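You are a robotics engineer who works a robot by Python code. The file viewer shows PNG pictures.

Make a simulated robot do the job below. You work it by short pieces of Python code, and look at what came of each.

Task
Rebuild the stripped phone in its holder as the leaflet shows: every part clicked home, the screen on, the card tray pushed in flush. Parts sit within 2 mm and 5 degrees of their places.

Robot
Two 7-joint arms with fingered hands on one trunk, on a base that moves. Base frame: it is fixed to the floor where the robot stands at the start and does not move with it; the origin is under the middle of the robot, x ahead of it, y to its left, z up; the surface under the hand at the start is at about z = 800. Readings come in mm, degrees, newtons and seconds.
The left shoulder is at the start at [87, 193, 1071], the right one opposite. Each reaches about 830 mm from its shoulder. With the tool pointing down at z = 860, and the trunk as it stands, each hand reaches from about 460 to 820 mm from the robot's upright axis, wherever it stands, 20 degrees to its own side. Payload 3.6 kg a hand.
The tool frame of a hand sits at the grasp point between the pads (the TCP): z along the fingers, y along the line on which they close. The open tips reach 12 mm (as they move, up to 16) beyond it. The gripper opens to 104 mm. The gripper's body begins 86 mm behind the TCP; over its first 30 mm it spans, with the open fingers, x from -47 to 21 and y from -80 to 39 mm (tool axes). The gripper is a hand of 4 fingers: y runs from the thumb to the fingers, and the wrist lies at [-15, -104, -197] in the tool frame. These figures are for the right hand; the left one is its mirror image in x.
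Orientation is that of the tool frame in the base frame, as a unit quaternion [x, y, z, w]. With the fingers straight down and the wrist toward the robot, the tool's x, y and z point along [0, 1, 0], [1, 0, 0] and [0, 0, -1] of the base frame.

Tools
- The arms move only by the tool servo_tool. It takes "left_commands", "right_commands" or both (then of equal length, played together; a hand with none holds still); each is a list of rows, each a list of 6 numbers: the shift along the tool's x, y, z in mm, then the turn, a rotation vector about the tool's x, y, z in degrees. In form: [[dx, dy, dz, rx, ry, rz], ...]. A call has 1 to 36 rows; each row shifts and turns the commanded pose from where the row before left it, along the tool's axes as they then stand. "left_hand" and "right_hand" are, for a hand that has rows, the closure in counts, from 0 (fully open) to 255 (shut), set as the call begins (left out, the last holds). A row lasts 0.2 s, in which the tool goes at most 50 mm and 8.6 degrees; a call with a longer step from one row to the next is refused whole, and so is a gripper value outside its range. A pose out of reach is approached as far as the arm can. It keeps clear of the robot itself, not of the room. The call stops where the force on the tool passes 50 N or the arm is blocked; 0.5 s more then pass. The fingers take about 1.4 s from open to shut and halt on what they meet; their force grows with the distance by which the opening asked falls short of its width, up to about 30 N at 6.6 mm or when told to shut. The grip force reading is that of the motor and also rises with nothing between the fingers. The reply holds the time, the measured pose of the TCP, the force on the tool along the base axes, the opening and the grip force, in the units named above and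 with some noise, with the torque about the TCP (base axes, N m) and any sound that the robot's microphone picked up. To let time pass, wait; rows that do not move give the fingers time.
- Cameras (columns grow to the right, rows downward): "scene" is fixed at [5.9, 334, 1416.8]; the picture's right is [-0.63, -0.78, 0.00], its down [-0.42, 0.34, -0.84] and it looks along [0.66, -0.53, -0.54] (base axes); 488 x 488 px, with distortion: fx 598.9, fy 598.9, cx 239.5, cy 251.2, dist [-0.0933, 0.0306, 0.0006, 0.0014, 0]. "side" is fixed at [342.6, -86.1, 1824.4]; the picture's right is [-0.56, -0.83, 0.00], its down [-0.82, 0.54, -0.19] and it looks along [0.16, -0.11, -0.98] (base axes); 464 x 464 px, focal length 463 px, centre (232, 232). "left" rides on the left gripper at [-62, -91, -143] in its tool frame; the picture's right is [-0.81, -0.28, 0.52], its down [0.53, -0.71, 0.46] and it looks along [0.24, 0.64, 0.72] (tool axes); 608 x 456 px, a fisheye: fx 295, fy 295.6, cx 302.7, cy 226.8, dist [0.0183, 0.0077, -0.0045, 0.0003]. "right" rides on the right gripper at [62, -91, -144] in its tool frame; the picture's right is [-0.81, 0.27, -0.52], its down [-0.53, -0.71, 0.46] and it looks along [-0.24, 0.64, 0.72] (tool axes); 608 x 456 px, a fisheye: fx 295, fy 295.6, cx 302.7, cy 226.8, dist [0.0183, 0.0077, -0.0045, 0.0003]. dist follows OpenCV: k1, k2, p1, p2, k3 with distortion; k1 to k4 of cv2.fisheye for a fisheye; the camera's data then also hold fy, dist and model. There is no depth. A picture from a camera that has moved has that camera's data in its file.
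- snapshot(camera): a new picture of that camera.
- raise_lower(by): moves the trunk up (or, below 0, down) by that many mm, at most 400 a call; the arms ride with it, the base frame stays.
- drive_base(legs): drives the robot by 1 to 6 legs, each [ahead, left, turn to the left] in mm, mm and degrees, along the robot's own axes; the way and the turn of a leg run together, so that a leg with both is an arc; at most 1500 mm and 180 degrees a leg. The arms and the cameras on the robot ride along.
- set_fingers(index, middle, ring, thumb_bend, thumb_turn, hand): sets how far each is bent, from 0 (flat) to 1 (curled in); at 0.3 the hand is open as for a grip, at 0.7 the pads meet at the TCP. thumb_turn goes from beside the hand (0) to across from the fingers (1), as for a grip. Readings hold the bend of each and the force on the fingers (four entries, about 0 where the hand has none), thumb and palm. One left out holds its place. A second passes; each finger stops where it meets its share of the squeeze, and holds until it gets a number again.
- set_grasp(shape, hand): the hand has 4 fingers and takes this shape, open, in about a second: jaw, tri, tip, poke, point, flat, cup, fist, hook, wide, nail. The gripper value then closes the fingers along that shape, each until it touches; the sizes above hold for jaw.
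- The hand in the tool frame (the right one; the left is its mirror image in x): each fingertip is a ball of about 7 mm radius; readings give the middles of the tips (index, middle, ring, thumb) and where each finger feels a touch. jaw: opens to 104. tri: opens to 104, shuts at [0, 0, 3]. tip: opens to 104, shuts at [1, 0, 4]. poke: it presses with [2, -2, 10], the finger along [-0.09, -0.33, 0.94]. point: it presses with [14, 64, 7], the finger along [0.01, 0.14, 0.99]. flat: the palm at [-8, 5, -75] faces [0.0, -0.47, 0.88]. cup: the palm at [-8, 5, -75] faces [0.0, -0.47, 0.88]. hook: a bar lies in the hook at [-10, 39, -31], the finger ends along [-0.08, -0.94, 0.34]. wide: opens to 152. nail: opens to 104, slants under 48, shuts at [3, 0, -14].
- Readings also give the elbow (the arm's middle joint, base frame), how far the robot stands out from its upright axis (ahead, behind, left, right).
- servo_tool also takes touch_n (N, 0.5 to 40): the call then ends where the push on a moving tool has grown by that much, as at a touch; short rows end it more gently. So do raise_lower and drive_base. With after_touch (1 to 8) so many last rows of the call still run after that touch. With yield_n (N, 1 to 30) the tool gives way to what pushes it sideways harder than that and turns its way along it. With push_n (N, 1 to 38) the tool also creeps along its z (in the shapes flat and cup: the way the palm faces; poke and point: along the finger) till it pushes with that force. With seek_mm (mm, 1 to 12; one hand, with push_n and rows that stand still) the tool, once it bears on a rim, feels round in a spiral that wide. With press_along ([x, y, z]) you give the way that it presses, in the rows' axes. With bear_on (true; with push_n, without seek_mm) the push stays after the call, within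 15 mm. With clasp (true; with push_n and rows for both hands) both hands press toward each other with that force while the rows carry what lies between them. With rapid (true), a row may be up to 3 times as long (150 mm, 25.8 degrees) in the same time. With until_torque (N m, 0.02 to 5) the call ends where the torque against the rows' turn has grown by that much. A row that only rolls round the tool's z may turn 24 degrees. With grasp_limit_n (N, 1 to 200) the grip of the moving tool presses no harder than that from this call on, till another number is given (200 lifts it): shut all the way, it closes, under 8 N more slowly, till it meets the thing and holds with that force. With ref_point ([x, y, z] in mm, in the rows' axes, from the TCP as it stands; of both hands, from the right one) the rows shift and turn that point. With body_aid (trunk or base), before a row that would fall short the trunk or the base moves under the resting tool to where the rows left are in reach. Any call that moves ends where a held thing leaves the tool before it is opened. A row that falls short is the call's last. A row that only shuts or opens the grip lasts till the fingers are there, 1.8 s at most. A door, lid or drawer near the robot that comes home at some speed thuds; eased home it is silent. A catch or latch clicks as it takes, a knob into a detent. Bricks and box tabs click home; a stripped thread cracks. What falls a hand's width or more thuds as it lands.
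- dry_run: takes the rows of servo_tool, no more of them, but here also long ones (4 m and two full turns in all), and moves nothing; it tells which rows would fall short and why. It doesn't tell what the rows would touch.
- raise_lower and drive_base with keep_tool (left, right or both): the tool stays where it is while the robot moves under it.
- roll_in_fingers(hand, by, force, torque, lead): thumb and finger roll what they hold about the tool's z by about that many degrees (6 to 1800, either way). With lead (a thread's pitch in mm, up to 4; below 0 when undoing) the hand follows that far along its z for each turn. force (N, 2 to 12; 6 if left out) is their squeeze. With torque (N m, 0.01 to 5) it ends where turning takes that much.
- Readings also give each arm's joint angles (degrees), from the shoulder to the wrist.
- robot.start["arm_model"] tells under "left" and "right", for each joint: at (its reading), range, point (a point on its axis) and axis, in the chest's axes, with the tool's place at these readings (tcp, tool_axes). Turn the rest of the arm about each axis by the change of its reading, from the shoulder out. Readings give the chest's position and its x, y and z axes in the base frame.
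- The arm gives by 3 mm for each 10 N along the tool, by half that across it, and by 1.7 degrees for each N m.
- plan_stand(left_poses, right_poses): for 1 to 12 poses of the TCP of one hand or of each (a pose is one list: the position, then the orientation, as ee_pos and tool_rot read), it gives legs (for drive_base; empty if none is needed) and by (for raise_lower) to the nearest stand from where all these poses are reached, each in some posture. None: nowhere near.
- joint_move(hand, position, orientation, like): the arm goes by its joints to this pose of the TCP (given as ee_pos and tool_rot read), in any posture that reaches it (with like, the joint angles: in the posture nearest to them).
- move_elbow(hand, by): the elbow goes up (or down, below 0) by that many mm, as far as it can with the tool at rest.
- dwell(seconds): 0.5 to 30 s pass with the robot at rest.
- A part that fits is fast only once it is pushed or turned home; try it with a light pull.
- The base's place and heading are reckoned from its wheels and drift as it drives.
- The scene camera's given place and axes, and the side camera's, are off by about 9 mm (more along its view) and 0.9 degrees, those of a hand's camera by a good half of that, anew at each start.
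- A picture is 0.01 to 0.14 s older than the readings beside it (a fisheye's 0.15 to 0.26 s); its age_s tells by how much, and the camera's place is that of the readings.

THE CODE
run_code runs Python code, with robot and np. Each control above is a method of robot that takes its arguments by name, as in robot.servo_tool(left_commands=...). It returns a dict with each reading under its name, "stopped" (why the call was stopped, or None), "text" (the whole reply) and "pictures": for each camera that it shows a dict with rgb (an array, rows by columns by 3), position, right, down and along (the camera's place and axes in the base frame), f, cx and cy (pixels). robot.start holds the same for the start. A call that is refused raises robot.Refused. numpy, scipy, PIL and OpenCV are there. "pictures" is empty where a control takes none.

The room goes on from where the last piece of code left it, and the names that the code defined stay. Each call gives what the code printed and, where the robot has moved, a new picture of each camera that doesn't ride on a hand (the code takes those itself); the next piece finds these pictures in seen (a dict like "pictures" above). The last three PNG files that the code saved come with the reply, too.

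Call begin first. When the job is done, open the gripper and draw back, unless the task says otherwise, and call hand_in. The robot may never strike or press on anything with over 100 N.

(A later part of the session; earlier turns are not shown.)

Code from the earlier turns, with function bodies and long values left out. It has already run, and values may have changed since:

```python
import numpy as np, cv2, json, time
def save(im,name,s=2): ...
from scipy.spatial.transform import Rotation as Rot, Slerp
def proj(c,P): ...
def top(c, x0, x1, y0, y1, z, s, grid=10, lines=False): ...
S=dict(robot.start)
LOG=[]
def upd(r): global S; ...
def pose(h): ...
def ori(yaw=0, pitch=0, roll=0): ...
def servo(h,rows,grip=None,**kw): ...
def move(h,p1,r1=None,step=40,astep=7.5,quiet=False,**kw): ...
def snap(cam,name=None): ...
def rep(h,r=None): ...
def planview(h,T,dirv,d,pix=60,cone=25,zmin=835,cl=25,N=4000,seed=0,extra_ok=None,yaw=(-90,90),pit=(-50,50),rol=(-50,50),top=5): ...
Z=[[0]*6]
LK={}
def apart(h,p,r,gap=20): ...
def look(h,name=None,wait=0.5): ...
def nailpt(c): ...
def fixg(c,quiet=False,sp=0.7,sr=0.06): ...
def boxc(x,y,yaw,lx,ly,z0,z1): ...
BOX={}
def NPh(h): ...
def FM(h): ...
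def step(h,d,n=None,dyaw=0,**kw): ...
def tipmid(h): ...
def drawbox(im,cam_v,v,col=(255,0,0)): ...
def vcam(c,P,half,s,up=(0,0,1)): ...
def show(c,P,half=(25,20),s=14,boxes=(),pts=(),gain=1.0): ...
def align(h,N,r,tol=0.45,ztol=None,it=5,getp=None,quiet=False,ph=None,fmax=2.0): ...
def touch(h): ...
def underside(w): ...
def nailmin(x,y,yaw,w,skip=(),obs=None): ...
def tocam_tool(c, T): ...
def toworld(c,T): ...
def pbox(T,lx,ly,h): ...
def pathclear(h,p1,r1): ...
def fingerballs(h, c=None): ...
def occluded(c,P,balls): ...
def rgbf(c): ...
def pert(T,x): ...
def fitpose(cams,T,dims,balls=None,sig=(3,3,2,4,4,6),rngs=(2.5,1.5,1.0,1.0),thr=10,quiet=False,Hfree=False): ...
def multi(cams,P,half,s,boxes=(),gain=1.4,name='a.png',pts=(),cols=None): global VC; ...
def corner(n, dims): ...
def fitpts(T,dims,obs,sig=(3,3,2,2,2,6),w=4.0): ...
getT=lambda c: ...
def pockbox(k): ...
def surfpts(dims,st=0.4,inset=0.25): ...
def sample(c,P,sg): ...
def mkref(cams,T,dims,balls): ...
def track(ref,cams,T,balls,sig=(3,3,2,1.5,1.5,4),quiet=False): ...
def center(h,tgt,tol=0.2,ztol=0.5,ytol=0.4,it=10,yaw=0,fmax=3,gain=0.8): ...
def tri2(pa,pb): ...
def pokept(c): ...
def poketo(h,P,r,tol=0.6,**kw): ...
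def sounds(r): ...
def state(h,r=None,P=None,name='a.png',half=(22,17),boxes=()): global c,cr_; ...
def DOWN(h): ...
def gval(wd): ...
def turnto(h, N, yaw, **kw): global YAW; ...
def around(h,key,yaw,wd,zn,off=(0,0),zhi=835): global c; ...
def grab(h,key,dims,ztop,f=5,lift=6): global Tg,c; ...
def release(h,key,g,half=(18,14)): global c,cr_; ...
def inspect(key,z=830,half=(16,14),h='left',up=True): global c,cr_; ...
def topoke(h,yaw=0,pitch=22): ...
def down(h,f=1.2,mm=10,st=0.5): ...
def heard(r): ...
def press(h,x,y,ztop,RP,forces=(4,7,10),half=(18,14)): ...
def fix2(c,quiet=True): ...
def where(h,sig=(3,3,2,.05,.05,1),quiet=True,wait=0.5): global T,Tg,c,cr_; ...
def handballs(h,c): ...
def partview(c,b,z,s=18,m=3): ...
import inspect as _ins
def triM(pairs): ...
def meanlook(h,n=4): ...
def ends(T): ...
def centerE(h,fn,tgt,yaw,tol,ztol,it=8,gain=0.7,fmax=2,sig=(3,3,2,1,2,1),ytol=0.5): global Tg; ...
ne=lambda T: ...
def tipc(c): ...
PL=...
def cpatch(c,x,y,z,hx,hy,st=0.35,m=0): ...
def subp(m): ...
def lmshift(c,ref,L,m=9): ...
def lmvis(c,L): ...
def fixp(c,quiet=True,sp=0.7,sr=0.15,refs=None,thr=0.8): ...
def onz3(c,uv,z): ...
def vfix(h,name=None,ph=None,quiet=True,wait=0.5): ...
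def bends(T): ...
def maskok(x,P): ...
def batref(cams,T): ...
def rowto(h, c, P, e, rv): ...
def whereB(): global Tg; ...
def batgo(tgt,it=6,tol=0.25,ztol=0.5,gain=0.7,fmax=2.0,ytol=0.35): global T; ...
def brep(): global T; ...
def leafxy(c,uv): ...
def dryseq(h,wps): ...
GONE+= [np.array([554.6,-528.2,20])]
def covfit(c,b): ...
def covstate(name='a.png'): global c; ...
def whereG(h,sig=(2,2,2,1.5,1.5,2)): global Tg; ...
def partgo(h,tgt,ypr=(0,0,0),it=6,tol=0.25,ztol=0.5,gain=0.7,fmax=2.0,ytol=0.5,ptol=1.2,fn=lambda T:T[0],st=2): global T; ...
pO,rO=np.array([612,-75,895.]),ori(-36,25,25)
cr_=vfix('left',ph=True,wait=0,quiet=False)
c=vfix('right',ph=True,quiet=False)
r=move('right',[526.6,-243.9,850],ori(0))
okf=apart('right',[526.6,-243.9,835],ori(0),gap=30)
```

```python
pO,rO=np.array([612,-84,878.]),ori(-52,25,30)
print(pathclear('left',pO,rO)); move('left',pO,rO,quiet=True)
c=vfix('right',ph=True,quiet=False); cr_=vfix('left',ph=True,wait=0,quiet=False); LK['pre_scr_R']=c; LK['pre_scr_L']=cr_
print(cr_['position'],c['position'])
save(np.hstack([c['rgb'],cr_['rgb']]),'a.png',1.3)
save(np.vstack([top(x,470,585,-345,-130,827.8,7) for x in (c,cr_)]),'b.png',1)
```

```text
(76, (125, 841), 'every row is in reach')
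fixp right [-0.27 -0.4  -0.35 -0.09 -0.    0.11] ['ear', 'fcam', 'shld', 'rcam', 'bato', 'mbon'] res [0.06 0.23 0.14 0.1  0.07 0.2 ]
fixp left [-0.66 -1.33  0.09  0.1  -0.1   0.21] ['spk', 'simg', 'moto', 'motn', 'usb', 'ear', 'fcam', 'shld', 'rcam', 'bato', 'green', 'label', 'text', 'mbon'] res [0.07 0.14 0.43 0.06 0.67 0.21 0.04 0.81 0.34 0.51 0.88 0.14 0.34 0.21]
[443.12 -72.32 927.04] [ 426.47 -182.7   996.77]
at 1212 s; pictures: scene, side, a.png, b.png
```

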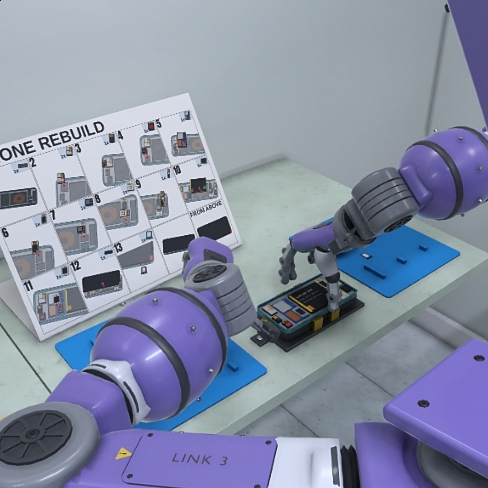

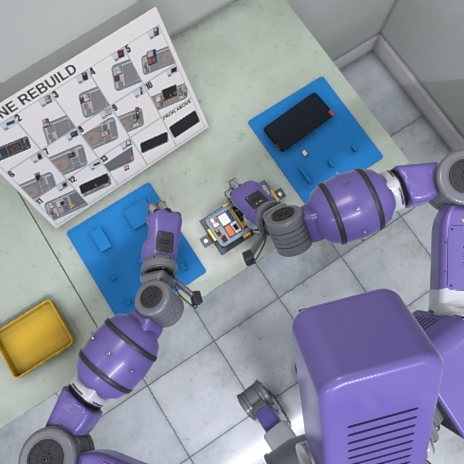

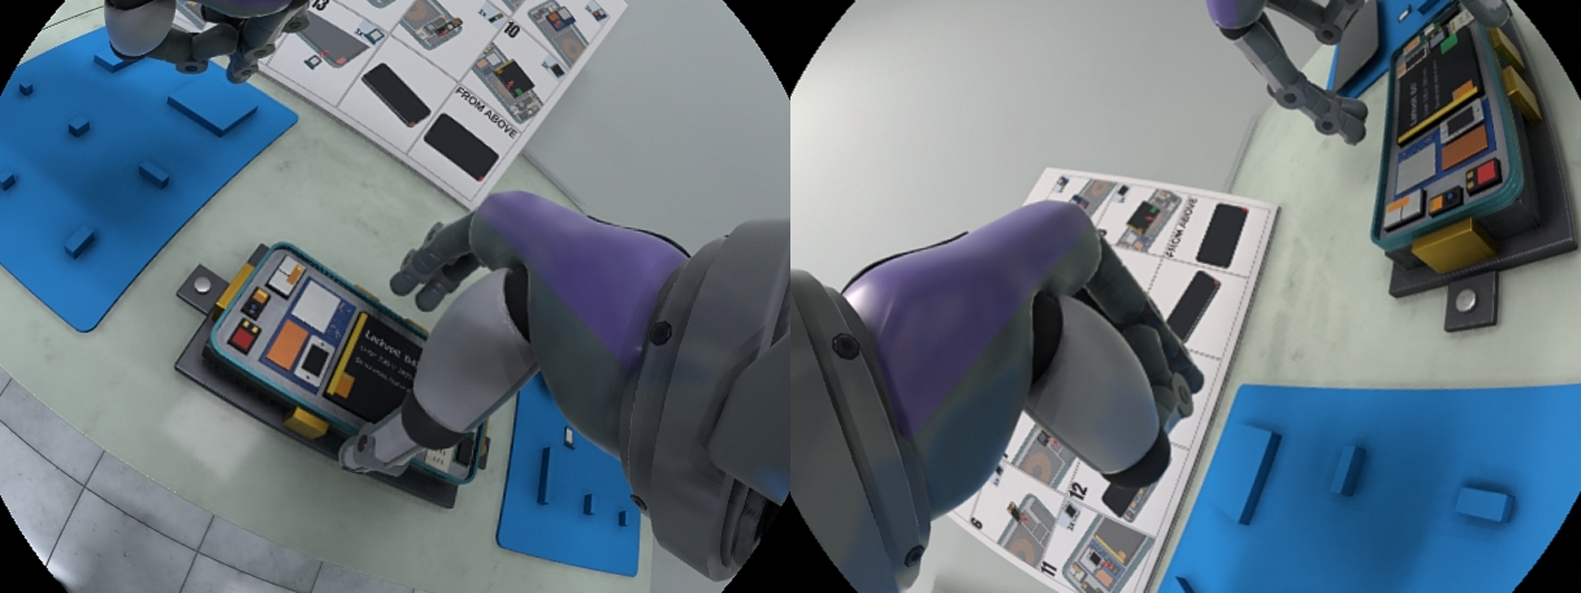

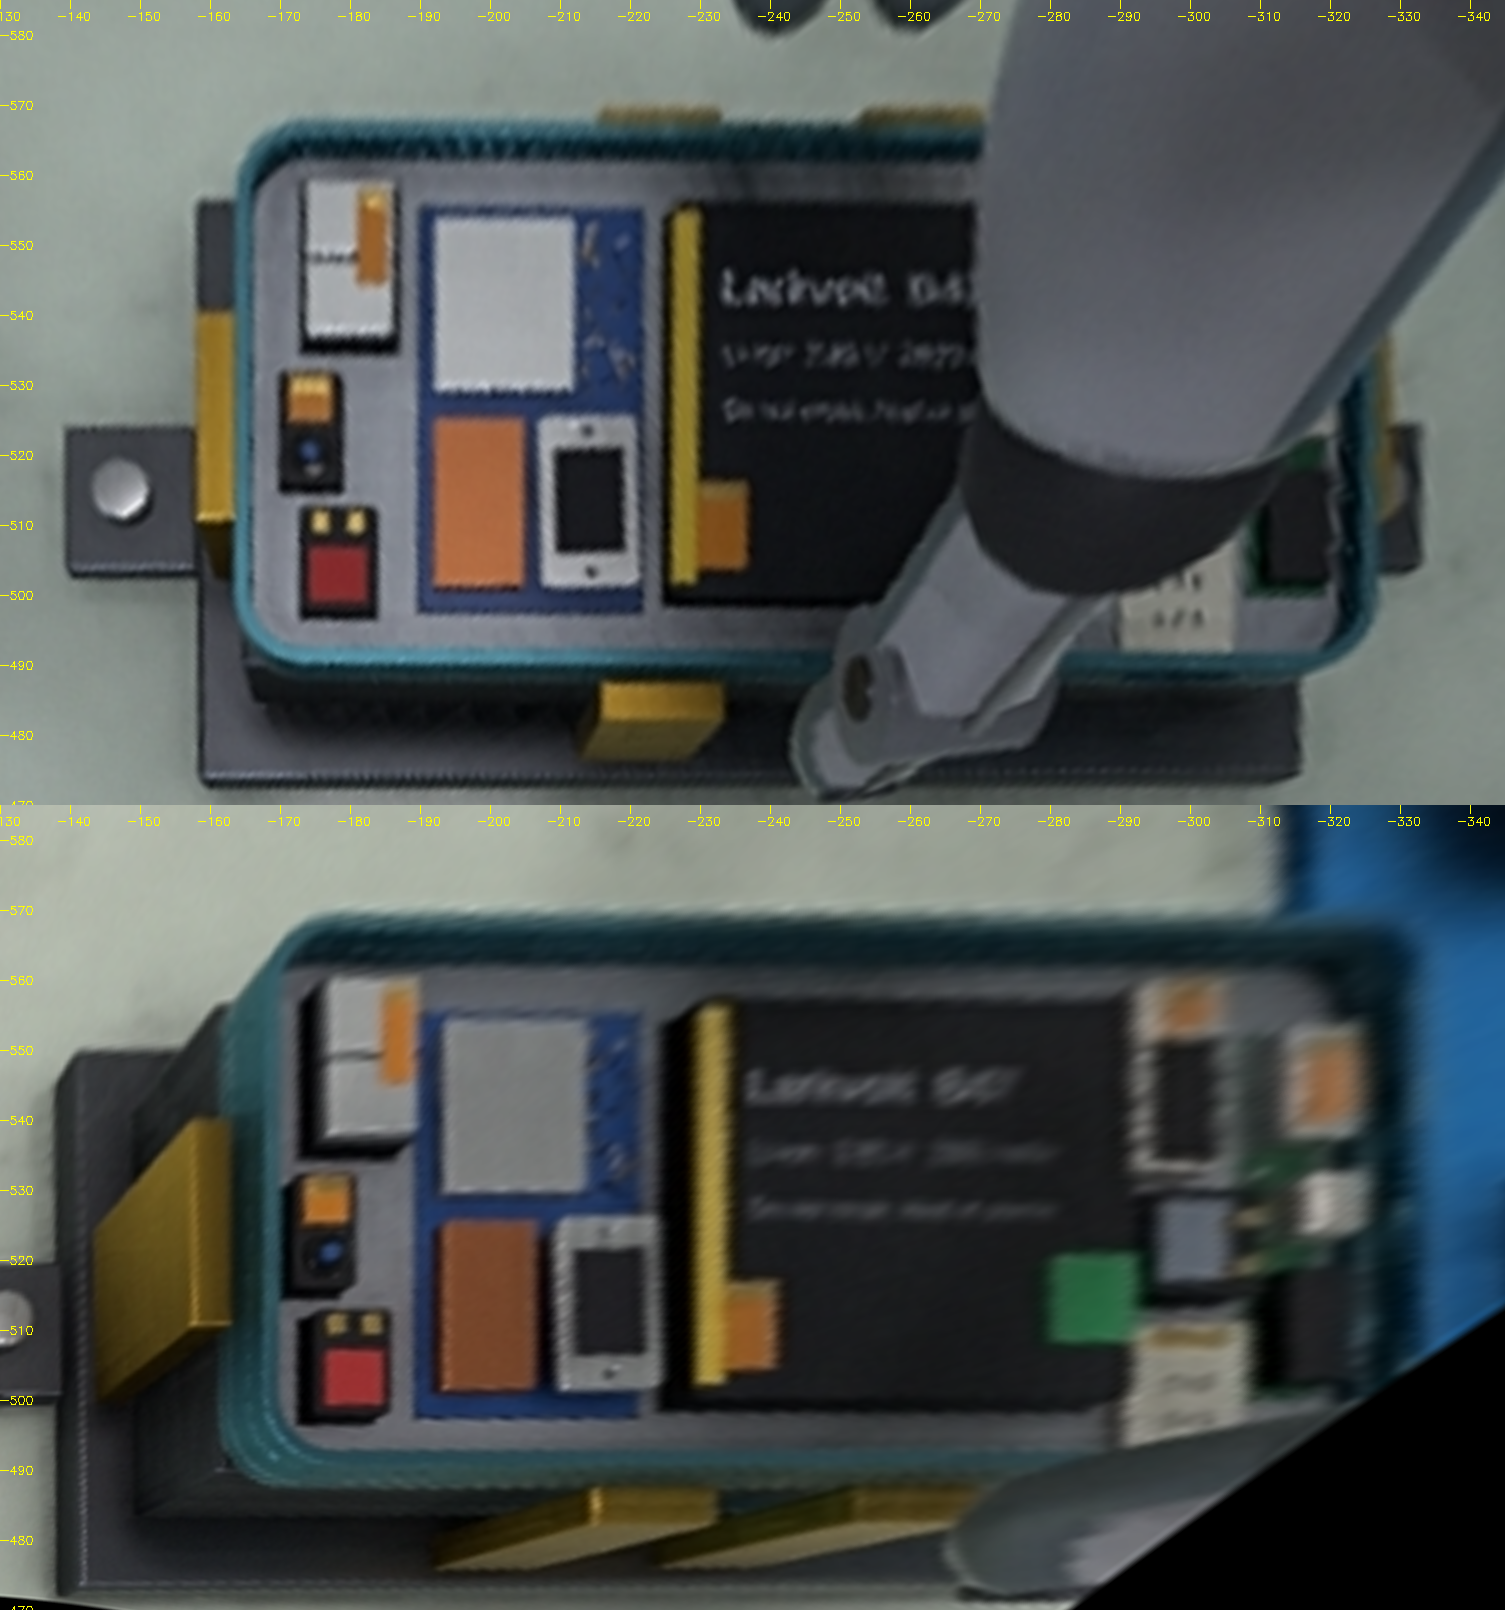

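```python
PLI=dict(PL)
PLE={'tabL':[524.7,-144.1,806,13,11],'clampL':[526,-160,827.4,17,3.2],'clampN1':[483.5,-224.5,827.4,4,11],'baseNL':[481,-157,806,7,7],'baseNR':[482.4,-329,806,6,7],'baseFL':[570,-157,806,6,6],'clampN2':[483.5,-258,827.4,4,8]}
LK['pre_scr_R']['bad']=('clampN2','baseFL'); LK['pre_scr_L']['bad']=('baseNR',)
def fixe(c,quiet=True):
    global PL
    old=PL; PL=PLE
    try: return fixp(c,quiet,refs=[LK['pre_scr_R' if c['cam']=='right' else 'pre_scr_L']],thr=0.8)
    finally: PL=old
x=fixe(look('left',wait=0),False); print(x['position']); x=fixe(look('right',wait=0),False); print(x['position'])
b=BOX['scr']; rS=ori(b[2])
move('right',[560,-330,875],ori(0),quiet=True)
servo('right',Z*2,grip=45,grasp_limit_n=8)
move('right',[b[0],b[1],850],rS,quiet=True)
move('right',[b[0],b[1],832],rS,quiet=True)
def tri3(c):
    t=np.array(S[c['cam']+'_fingertips']); return c['tp']+c['tr'].apply([0,((t[0,1]+t[1,1])/2+t[3,1])/2,3.6])
GONE+=[np.array([646,-477+k,48]) for k in(-50,0,50)]
c=align('right',[b[0],b[1],825],rS,tol=0.6,ztol=1,it=3,getp=tri3,ph=False)
t=np.array(S['right_fingertips']); pts=[c['tp']+c['tr'].apply(t[i]) for i in(0,1,3)]; print(t,S['right_joint angles'])
save(show(c,[b[0],b[1]+15,813],(80,65),7,[(boxc(*b),(255,0,0))],pts=pts,gain=1.5),'a.png',1)
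```

```text
fixp left [-0.28 -1.14 -0.01  0.07 -0.05  0.1 ] ['tabL', 'clampL', 'clampN1', 'baseFL', 'clampN2'] res [0.07 0.07 0.08 0.08 0.1 ]
[443.5  -72.13 926.94]
fixp right [-0.1  -0.38 -0.3  -0.09  0.05  0.1 ] ['tabL', 'clampL', 'clampN1', 'baseNL', 'baseNR'] res [0.01 0.02 0.02 0.02 0.02]
[ 426.64 -182.68  996.82]
align right 1 at [ 646.52 -477.79  824.44] err [-0.25  0.55  0.56] ypr [ 3.7   0.14 -0.05] F [0.07 0.05 0.03]
[[  8.9  50.2   4.1]
 [ -9.6  49.7   4.1]
 [-24.1  -7.3 -54.9]
 [ -0.1 -51.    2.4]] [-45.3, 121.3, 67.7, 83.5, 79.8, -43.0, 28.5]
at 1217 s; pictures: scene, side, a.png
```

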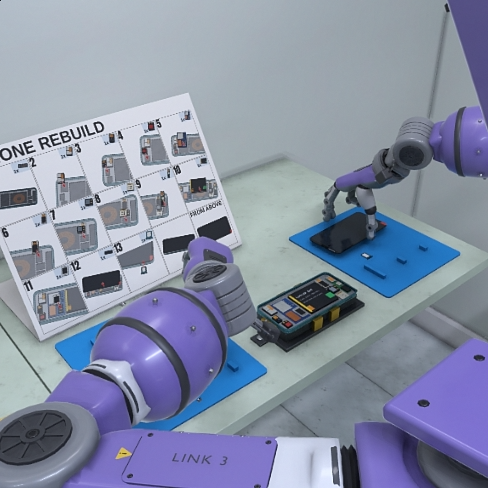

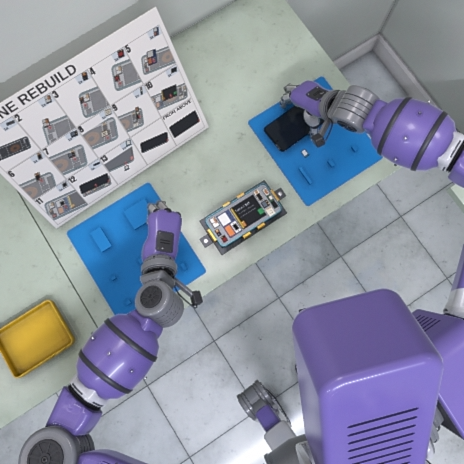

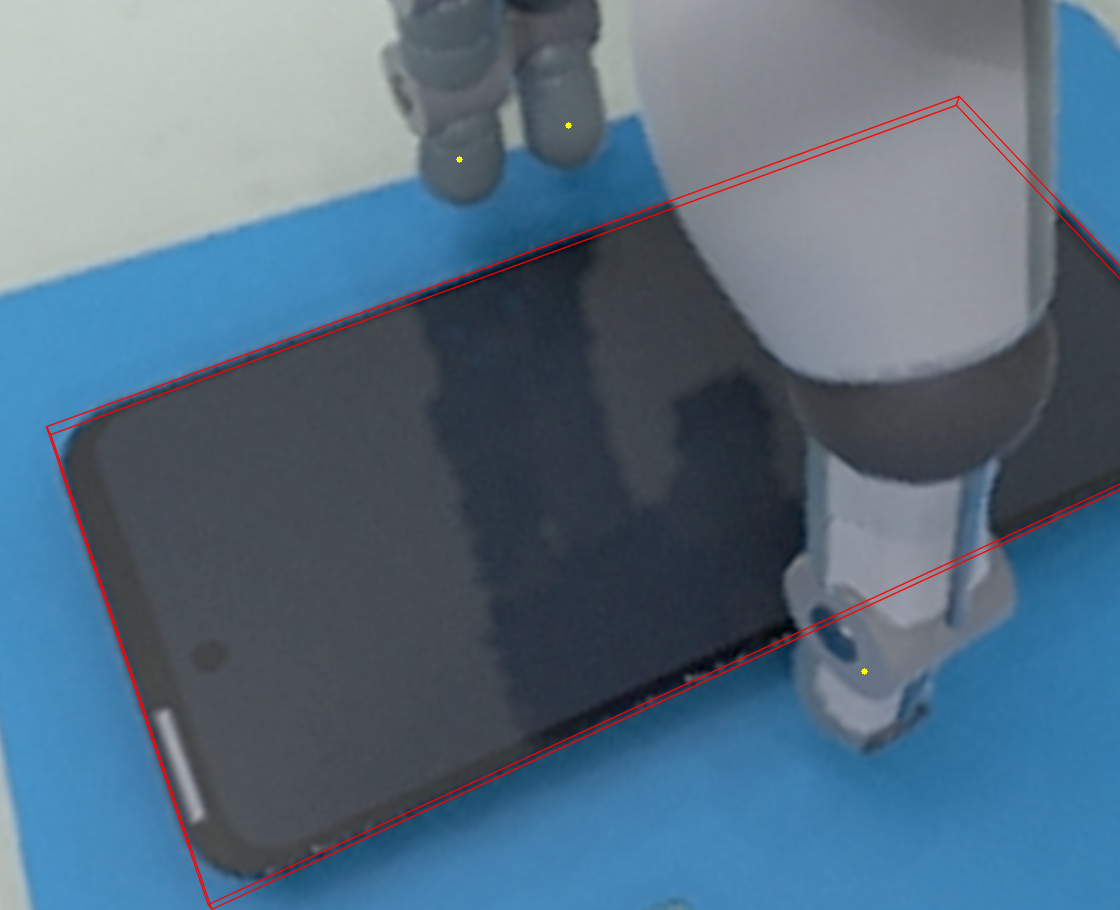

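```python
rS=ori(b[2],0.6)
c=align('right',[b[0],b[1],812.5],rS,tol=0.6,ztol=0.4,it=5,getp=tri3,ph=False)
print(S['right_finger forces'])
r=servo('right',Z*6,grip=255,grasp_limit_n=8); rep('right',r)
c=vfix('right',ph=False); t=np.array(S['right_fingertips']); pts=[c['tp']+c['tr'].apply(t[i]) for i in(0,1,3)]
print(np.array(pts),S['right_finger forces'],touch('right'),FM('right'))
save(show(c,[b[0],b[1]+15,813],(80,65),7,[(boxc(*b),(255,0,0))],pts=pts,gain=1.5),'a.png',1)
```

```text
align right 2 at [ 646.52 -476.76  812.13] err [-0.25 -0.48  0.37] ypr [ 4.17  0.78 -0.01] F [ 0.01  0.05 -0.28]
[0.1, 0.0, 0.0, 0.1, 0.0, 0.0]
right t 1224.7 p [ 647.7 -476.3  816.2] ypr [4.2 0.7 0.1] F [-0.3, 0.0, -0.1] w 72.2 g 7.8 stop None ["right joints allow a turn about the tool's z of: [90.0, -70.0]"]
[[ 689.05 -464.7   812.44]
 [ 691.05 -482.4   812.35]
 [ 603.61 -479.46  811.68]] [4.7, 3.4, 0.0, 0.1, 7.7, 0.0] ['right_touch: [[9.3, 37.6, 4.2], [-9.4, 39.2, 3.0], -, [0.5, -37.8, 3.2]]'] [ 0.32 -0.32  0.23]
at 1225 s; pictures: scene, side, a.png
```

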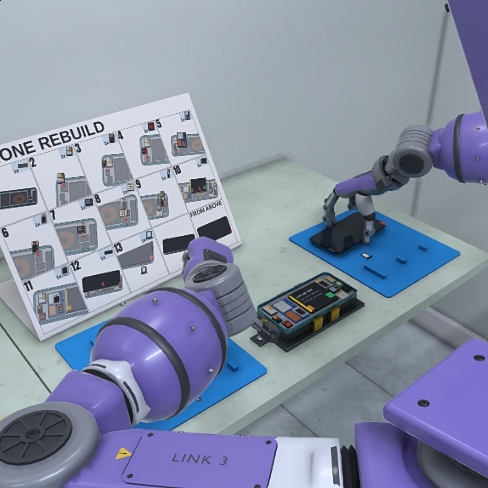

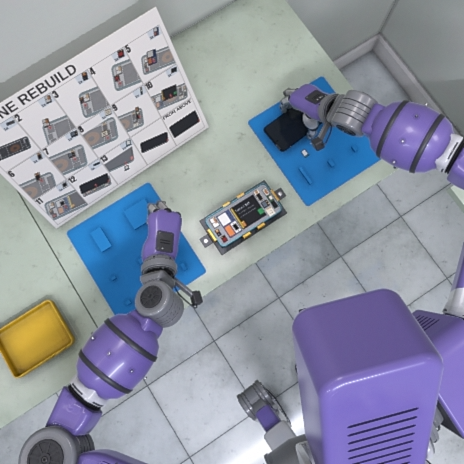

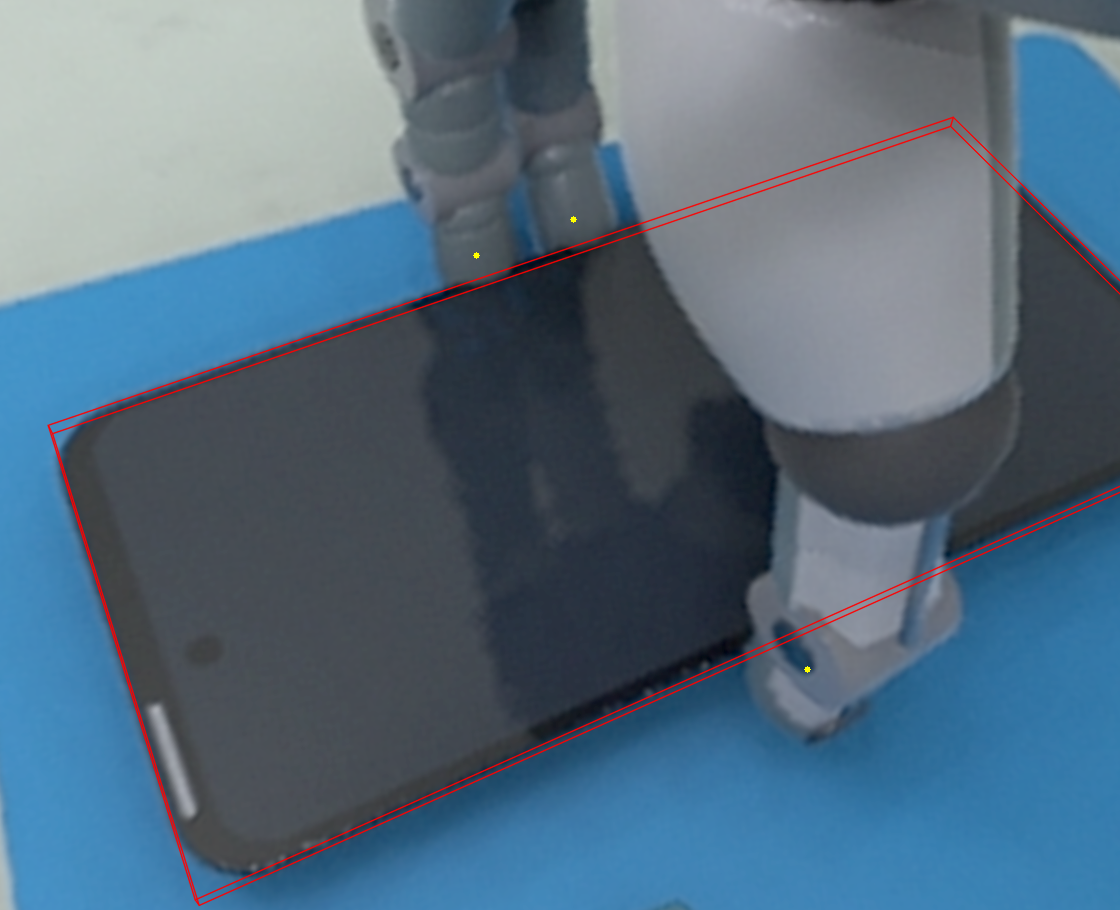

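```python
def vfix(h,name=None,ph=None,quiet=True,wait=0.5):
    c=look(h,wait=wait)
    if ph is None: ph=np.linalg.norm(nailpt(c)[:2]-[527,-243])<130
    c=fixe(c,quiet) if ph else fixg(c,quiet)
    if name: LK[name]=c
    return c
print(BOX['scr'])
c=vfix('right','scr_g0',quiet=False)
b=BOX['scr']
Ts=(np.array([b[0],b[1],813.3]),Rot.from_euler('z',b[2],degrees=True))
SD=(75.8,159.4,2.0)
Tg=tocam_tool(c,Ts); print(Tg[0],Tg[1].as_euler('ZYX',degrees=True))
im0=c['rgb'].copy()
print('F before',FM('right'))
r=step('right',[0,0,5],n=3); rep('right',r); print(S['right_finger forces'],touch('right'))
c=vfix('right','scr_g1',quiet=False)
print('F',FM('right'),S['right_width'])
im=c['rgb'].copy()
uv=proj(c,pbox(toworld(c,Tg),*SD)[:4])
for i in range(4): cv2.line(im,tuple((uv[i]*16).astype(int)),tuple((uv[(i+1)%4]*16).astype(int)),(255,255,0),1,cv2.LINE_AA,4)
save(np.vstack([im0,c['rgb']]),'a.png',2)
save(im,'b.png',2)
```

```text
[ 646.27 -477.24    4.03   75.8   159.41  811.3   813.3 ]
fixg right [-0.1   0.35 -0.1   0.   -0.05 -0.07] n 12 med px 0.24
[-0.58 -0.87  2.58] [  90.14   -0.77 -179.98]
F before [0.47 0.18 0.44]
right t 1226.6 p [ 646.9 -476.5  820.4] ypr [4.2 0.7 0.1] F [0.4, -0.5, -0.5] w 72.2 g 7.7 stop None ["right joints allow a turn about the tool's z of: [90.0, -70.0]"]
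[4.6, 3.4, 0.0, 0.1, 7.9, 0.0] ['right_touch: [[8.7, 37.8, 3.9], [-8.6, 37.9, 4.4], -, [-0.1, -38.2, 2.5]]']
fixg right [-0.34 -0.07 -0.37 -0.01 -0.03 -0.03] n 12 med px 0.31
F [-0.13 -0.3  -0.12] 72.2
at 1227 s; pictures: scene, side, a.png, b.png
```

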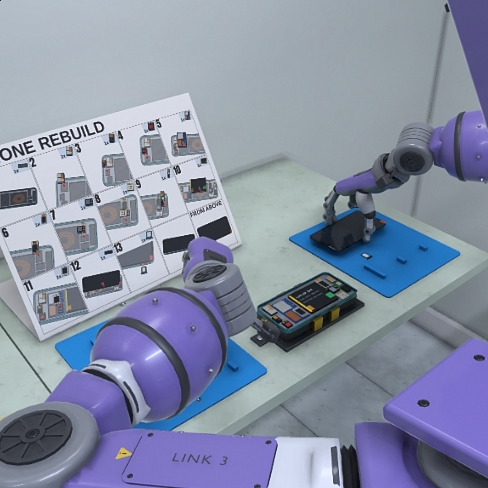

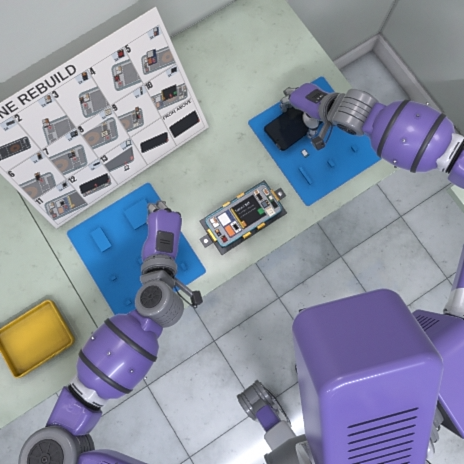

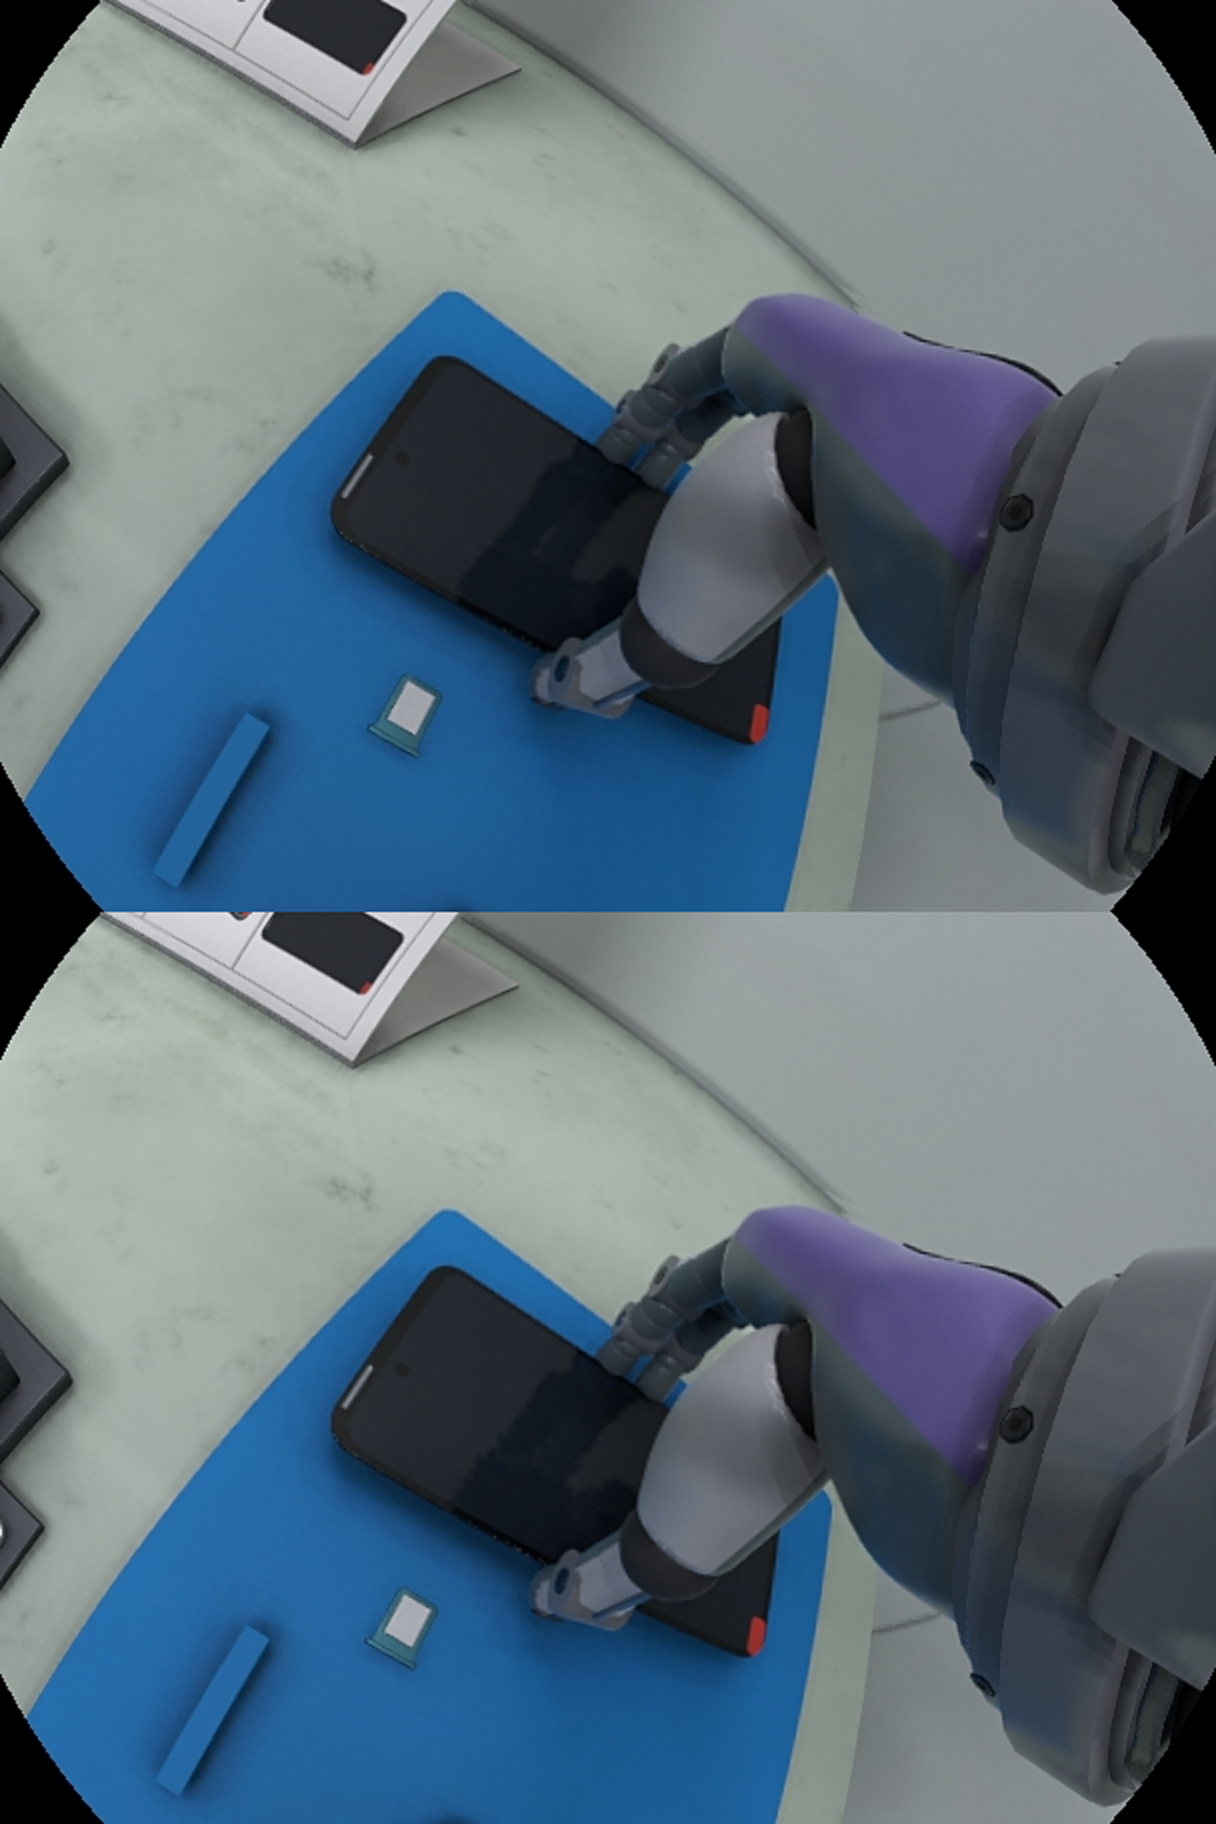

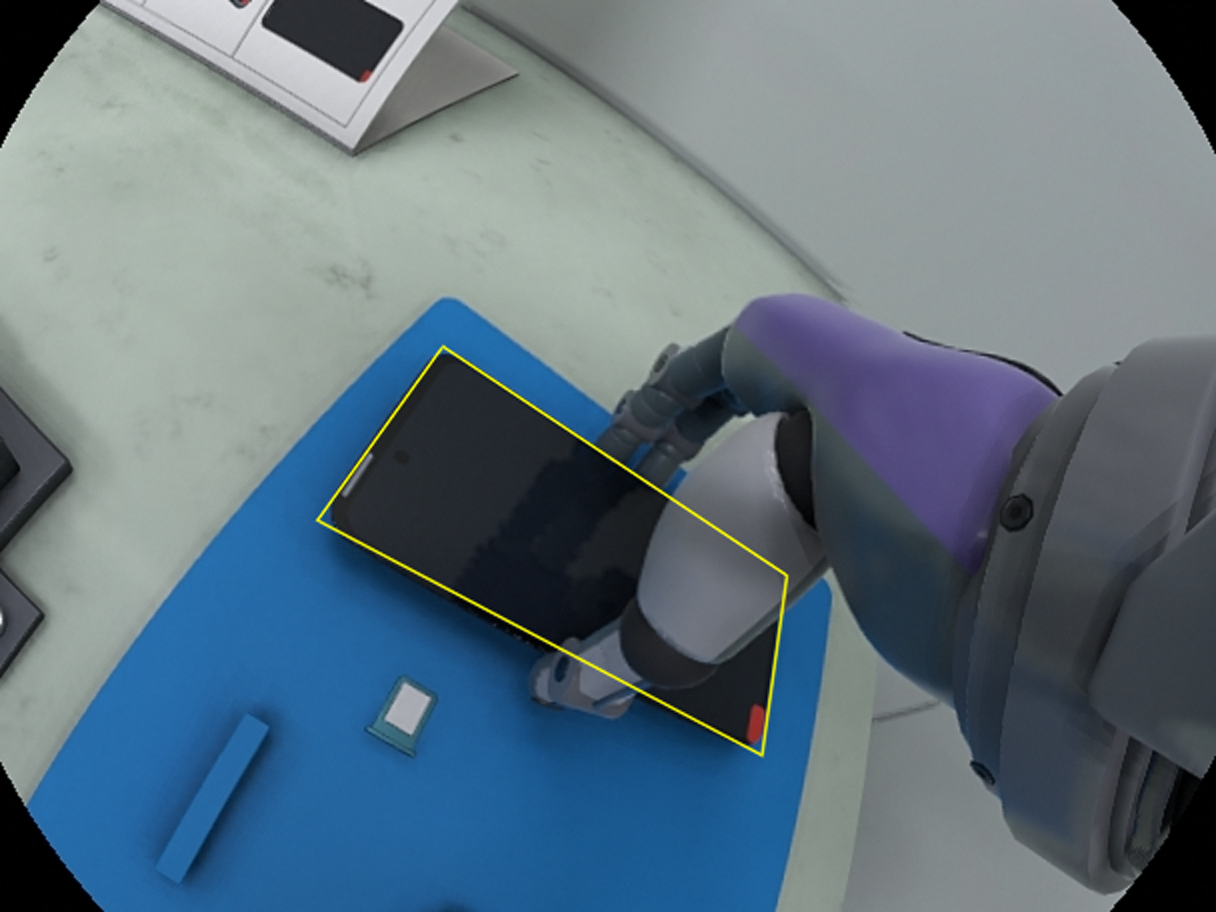

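```python
c1=c
r=step('right',[0,0,6],n=3); rep('right',r); print(S['right_finger forces'],touch('right'))
c=vfix('right','scr_g2',quiet=False)
upd(robot.dwell(seconds=2))
c3=vfix('right','scr_g3',quiet=False)
print('F',FM('right'),S['right_width'],touch('right'))
cs=[LK['scr_g0'],LK['scr_g1'],LK['scr_g2'],LK['scr_g3']]
rows=[]
for (u,v) in((378,360),(182,238),(222,186)):
    rows.append(np.hstack([cv2.resize(k['rgb'][v-22:v+22,u-22:u+22],None,fx=7,fy=7,interpolation=cv2.INTER_CUBIC) for k in cs]))
save((255*(np.vstack(rows)/255.)**(1/1.5)).astype(np.uint8),'a.png',1)
def tabc(k):
    a=k['rgb'][335:385,355:400].astype(float); m=np.clip(a[...,0]-a[...,1]-30,0,None); yy,xx=np.mgrid[335:385,355:400]; return np.array([(m*xx).sum(),(m*yy).sum()])/m.sum()
def slitc(k):
    a=k['rgb'][222:255,166:192].astype(float); m=np.clip(a[...,0]-65,0,None); yy,xx=np.mgrid[222:255,166:192]; return np.array([(m*xx).sum(),(m*yy).sum()])/m.sum()
for k in cs: print(tabc(k),slitc(k))
```

```text
right t 1228.0 p [ 646.2 -476.5  827.1] ypr [4.1 0.8 0.1] F [-0.5, -0.2, -0.6] w 72.1 g 7.6 stop None ["right joints allow a turn about the tool's z of: [90.0, -70.0]"]
[4.7, 3.3, 0.0, 0.0, 8.0, 0.1] ['right_touch: [[9.0, 39.0, 3.9], [-9.2, 37.8, 3.9], -, [1.4, -38.1, 3.8]]']
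fixg right [ 0.04 -0.23 -0.58 -0.02 -0.01  0.03] n 14 med px 0.33
fixg right [ 0.   -0.22 -0.65 -0.05 -0.02  0.02] n 13 med px 0.31
F [0.3  0.32 0.12] 68.6 ['right_touch: [[8.5, 37.7, 4.3], [-9.3, 37.6, 4.0], -, [-0.5, -38.3, 3.5]]']
[379.05 361.05] [178.01 237.8 ]
[377.63 361.32] [178.28 236.99]
[375.24 363.36] [178.53 233.71]
[377.19 362.23] [179.04 235.52]
at 1231 s; pictures: scene, side, a.png
```

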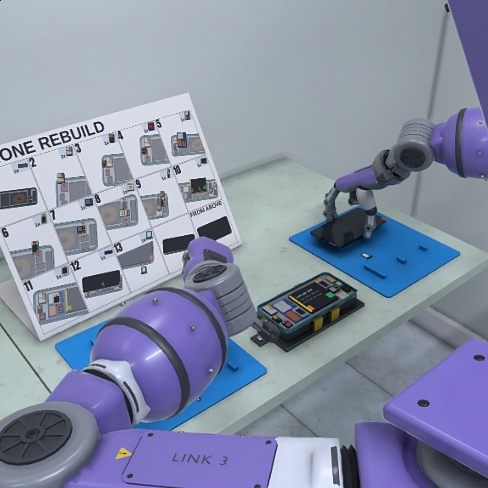

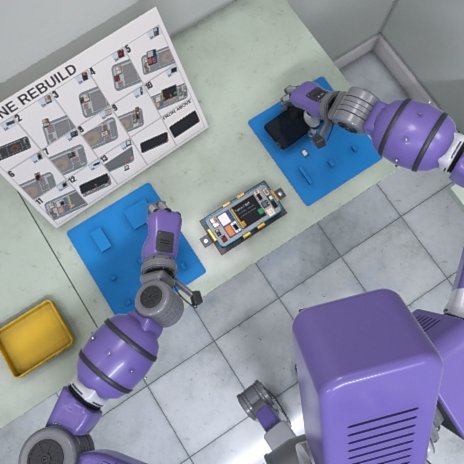

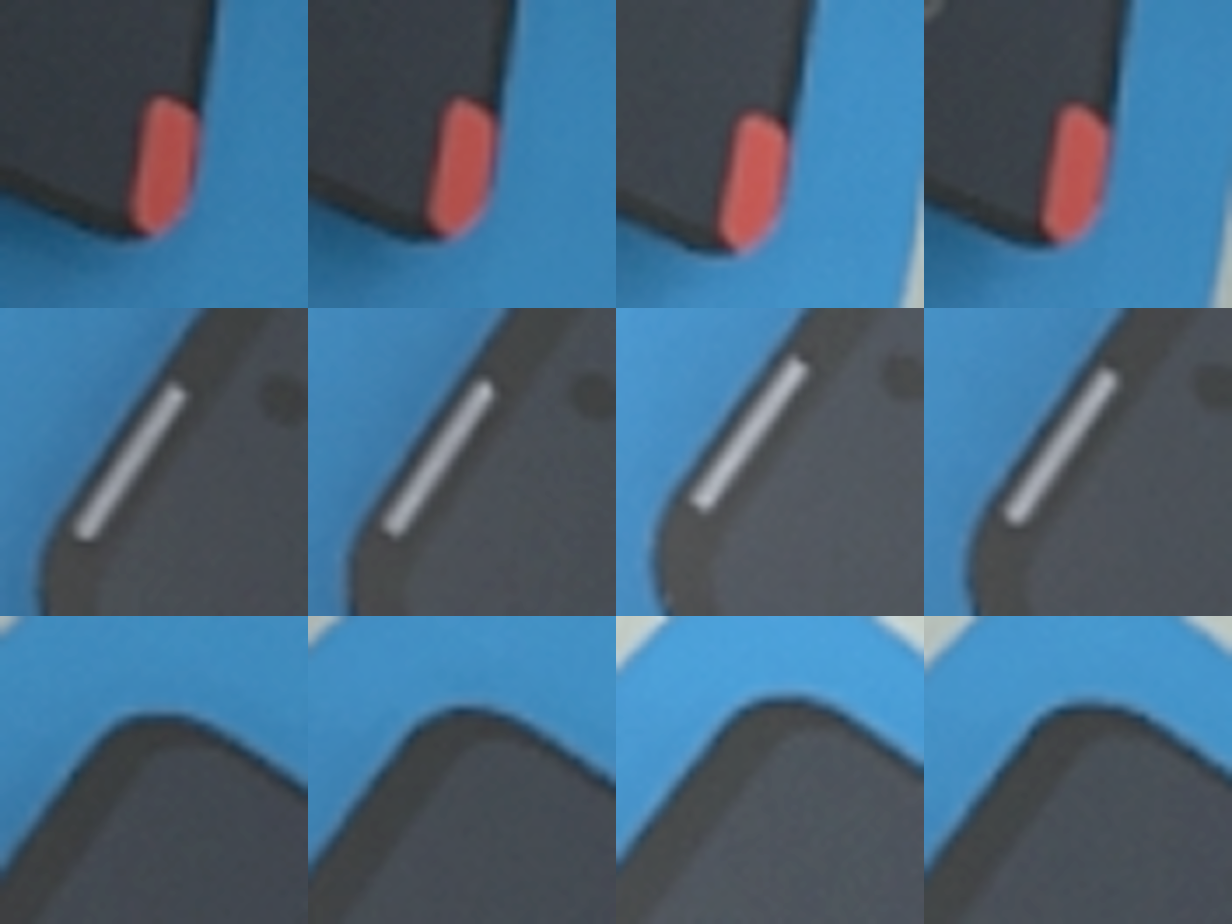

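```python
for L in LOG[-12:]:
    print(L['time'],L.get('right_width'),L.get('right_grasp_force'),L.get('right_fingertips'),L.get('right_finger forces'))
print(S['text'])
cs=[LK['scr_g0'],LK['scr_g1'],LK['scr_g2'],LK['scr_g3']]
rows=[]
for (u,v) in((320,225),(285,335)):
    rows.append(np.hstack([cv2.resize(k['rgb'][v-30:v+30,u-30:u+30],None,fx=6,fy=6,interpolation=cv2.INTER_CUBIC) for k in cs]))
save((255*(np.vstack(rows)/255.)**(1/1.7)).astype(np.uint8),'a.png',1)
```

```text
1221.0 83.9 0.0 [[8.9, 50.2, 4.1], [-9.6, 49.7, 4.1], [-24.1, -7.3, -54.9], [-0.1, -51.0, 2.4]] [0.0, 0.0, 0.1, 0.0, 0.0, 0.0]
1222.0 83.9 0.2 [[8.9, 50.2, 4.1], [-9.6, 49.7, 4.1], [-24.1, -7.3, -54.9], [-0.1, -51.0, 2.4]] [0.0, 0.1, 0.1, 0.1, 0.0, 0.1]
1222.5 83.9 0.0 [[8.9, 50.2, 4.1], [-9.6, 49.7, 4.1], [-24.1, -7.3, -54.9], [-0.1, -51.0, 2.4]] [0.1, 0.0, 0.0, 0.1, 0.0, 0.0]
1224.7 72.2 7.8 [[8.8, 42.7, 4.0], [-9.0, 43.4, 4.1], [-25.2, -4.4, -64.6], [0.3, -43.6, 3.6]] [4.8, 3.4, 0.0, 0.0, 7.8, 0.0]
1225.2 72.2 8.7 [[8.8, 42.7, 4.0], [-9.0, 43.4, 4.1], [-25.2, -4.4, -64.6], [0.3, -43.6, 3.6]] [4.7, 3.4, 0.0, 0.1, 7.7, 0.0]
1225.7 72.2 7.8 [[8.8, 42.7, 4.0], [-9.0, 43.4, 4.1], [-25.2, -4.4, -64.6], [0.3, -43.6, 3.6]] [4.8, 3.4, 0.0, 0.1, 7.8, 0.1]
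1226.6 72.2 7.7 [[8.8, 42.7, 4.0], [-9.0, 43.4, 4.1], [-25.2, -4.4, -64.6], [0.3, -43.6, 3.6]] [4.6, 3.4, 0.0, 0.1, 7.9, 0.0]
1227.1 72.2 7.8 [[8.8, 42.7, 4.0], [-9.0, 43.4, 4.1], [-25.2, -4.4, -64.6], [0.3, -43.6, 3.6]] [4.6, 3.3, 0.0, 0.0, 7.8, 0.1]
1228.0 72.1 7.6 [[8.8, 42.7, 4.0], [-9.0, 43.4, 4.1], [-24.9, -3.7, -64.9], [2.2, -42.8, 3.5]] [4.7, 3.3, 0.0, 0.0, 8.0, 0.1]
1228.5 71.2 8.0 [[8.8, 42.7, 4.0], [-9.0, 43.4, 4.1], [-24.9, -3.7, -64.9], [0.9, -42.4, 2.4]] [4.6, 3.5, 0.0, 0.1, 8.1, 0.1]
1230.5 68.6 7.4 [[8.8, 42.7, 4.0], [-9.0, 43.4, 4.1], [-24.9, -3.7, -64.9], [0.6, -42.0, 2.6]] [4.5, 3.7, 0.1, 0.1, 8.1, 0.1]
1231.0 68.6 7.6 [[8.8, 42.7, 4.0], [-9.0, 43.4, 4.1], [-24.9, -3.7, -64.9], [0.6, -42.0, 2.6]] [4.5, 3.6, 0.0, 0.0, 8.1, 0.1]
time: 1231.0
left_ee_pos: [612.1, -85.2, 878.6]
left_tool_rot: [0.874, 0.359, 0.306, 0.116]
left_wrist_force: [-0.2, -0.7, -0.3]
left_mean force: [0.06, 0.1, -0.46]
left_wrist_torque: [0.0, 0.0, 0.0]
left_width: 0.0
left_grasp_force: 0.1
left_shape: poke
left_bend: [0.71, 0.93, 0.95, 1.0, 1.0]
left_finger forces: [0.0, 0.0, 0.0, 0.0, 0.0, 0.1]
left_fingertips: [[-1.8, -1.3, 2.5], [8.7, -2.9, -46.9], [24.9, -6.5, -55.2], [-6.6, -3.1, -40.9]]
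left_joint angles: [114.1, 46.0, -90.5, 116.8, 16.7, -46.4, 44.5]
left_elbow: [319.3, 259.2, 1023.3]
right_ee_pos: [646.2, -476.5, 826.8]
right_tool_rot: [0.681, 0.732, 0.005, 0.003]
right_wrist_force: [0.0, 0.4, 0.1]
right_mean force: [0.3, 0.32, 0.12]
right_wrist_torque: [0.0, 0.0, 0.02]
right_width: 68.6
right_grasp_force: 7.6
right_shape: tri
right_bend: [0.43, 0.42, 1.0, 0.45, 0.99]
right_finger forces: [4.5, 3.6, 0.0, 0.0, 8.1, 0.1]
right_fingertips: [[8.8, 42.7, 4.0], [-9.0, 43.4, 4.1], [-24.9, -3.7, -64.9], [0.6, -42.0, 2.6]]
right_touch: [[8.5, 37.7, 4.3], [-9.3, 37.6, 4.0], -, [-0.5, -38.3, 3.5]]
right_joint angles: [-45.1, 121.0, 67.2, 84.0, 79.4, -41.9, 28.6]
right_elbow: [272.2, -584.3, 1088.4]
trunk travel left (down, up): [-293.0, 243.0]
robot x, y, heading: [-2.0, -140.0, 0.2]
stands out: [718.0, 285.0, 459.0, 515.0]
chest position: [70.2, -139.8, 1076.1]
chest axes: [[0.8232, 0.0038, -0.5677], [-0.0046, 1.0, 0.0], [0.5677, 0.0026, 0.8232]]
at 1231 s; pictures: a.png
```

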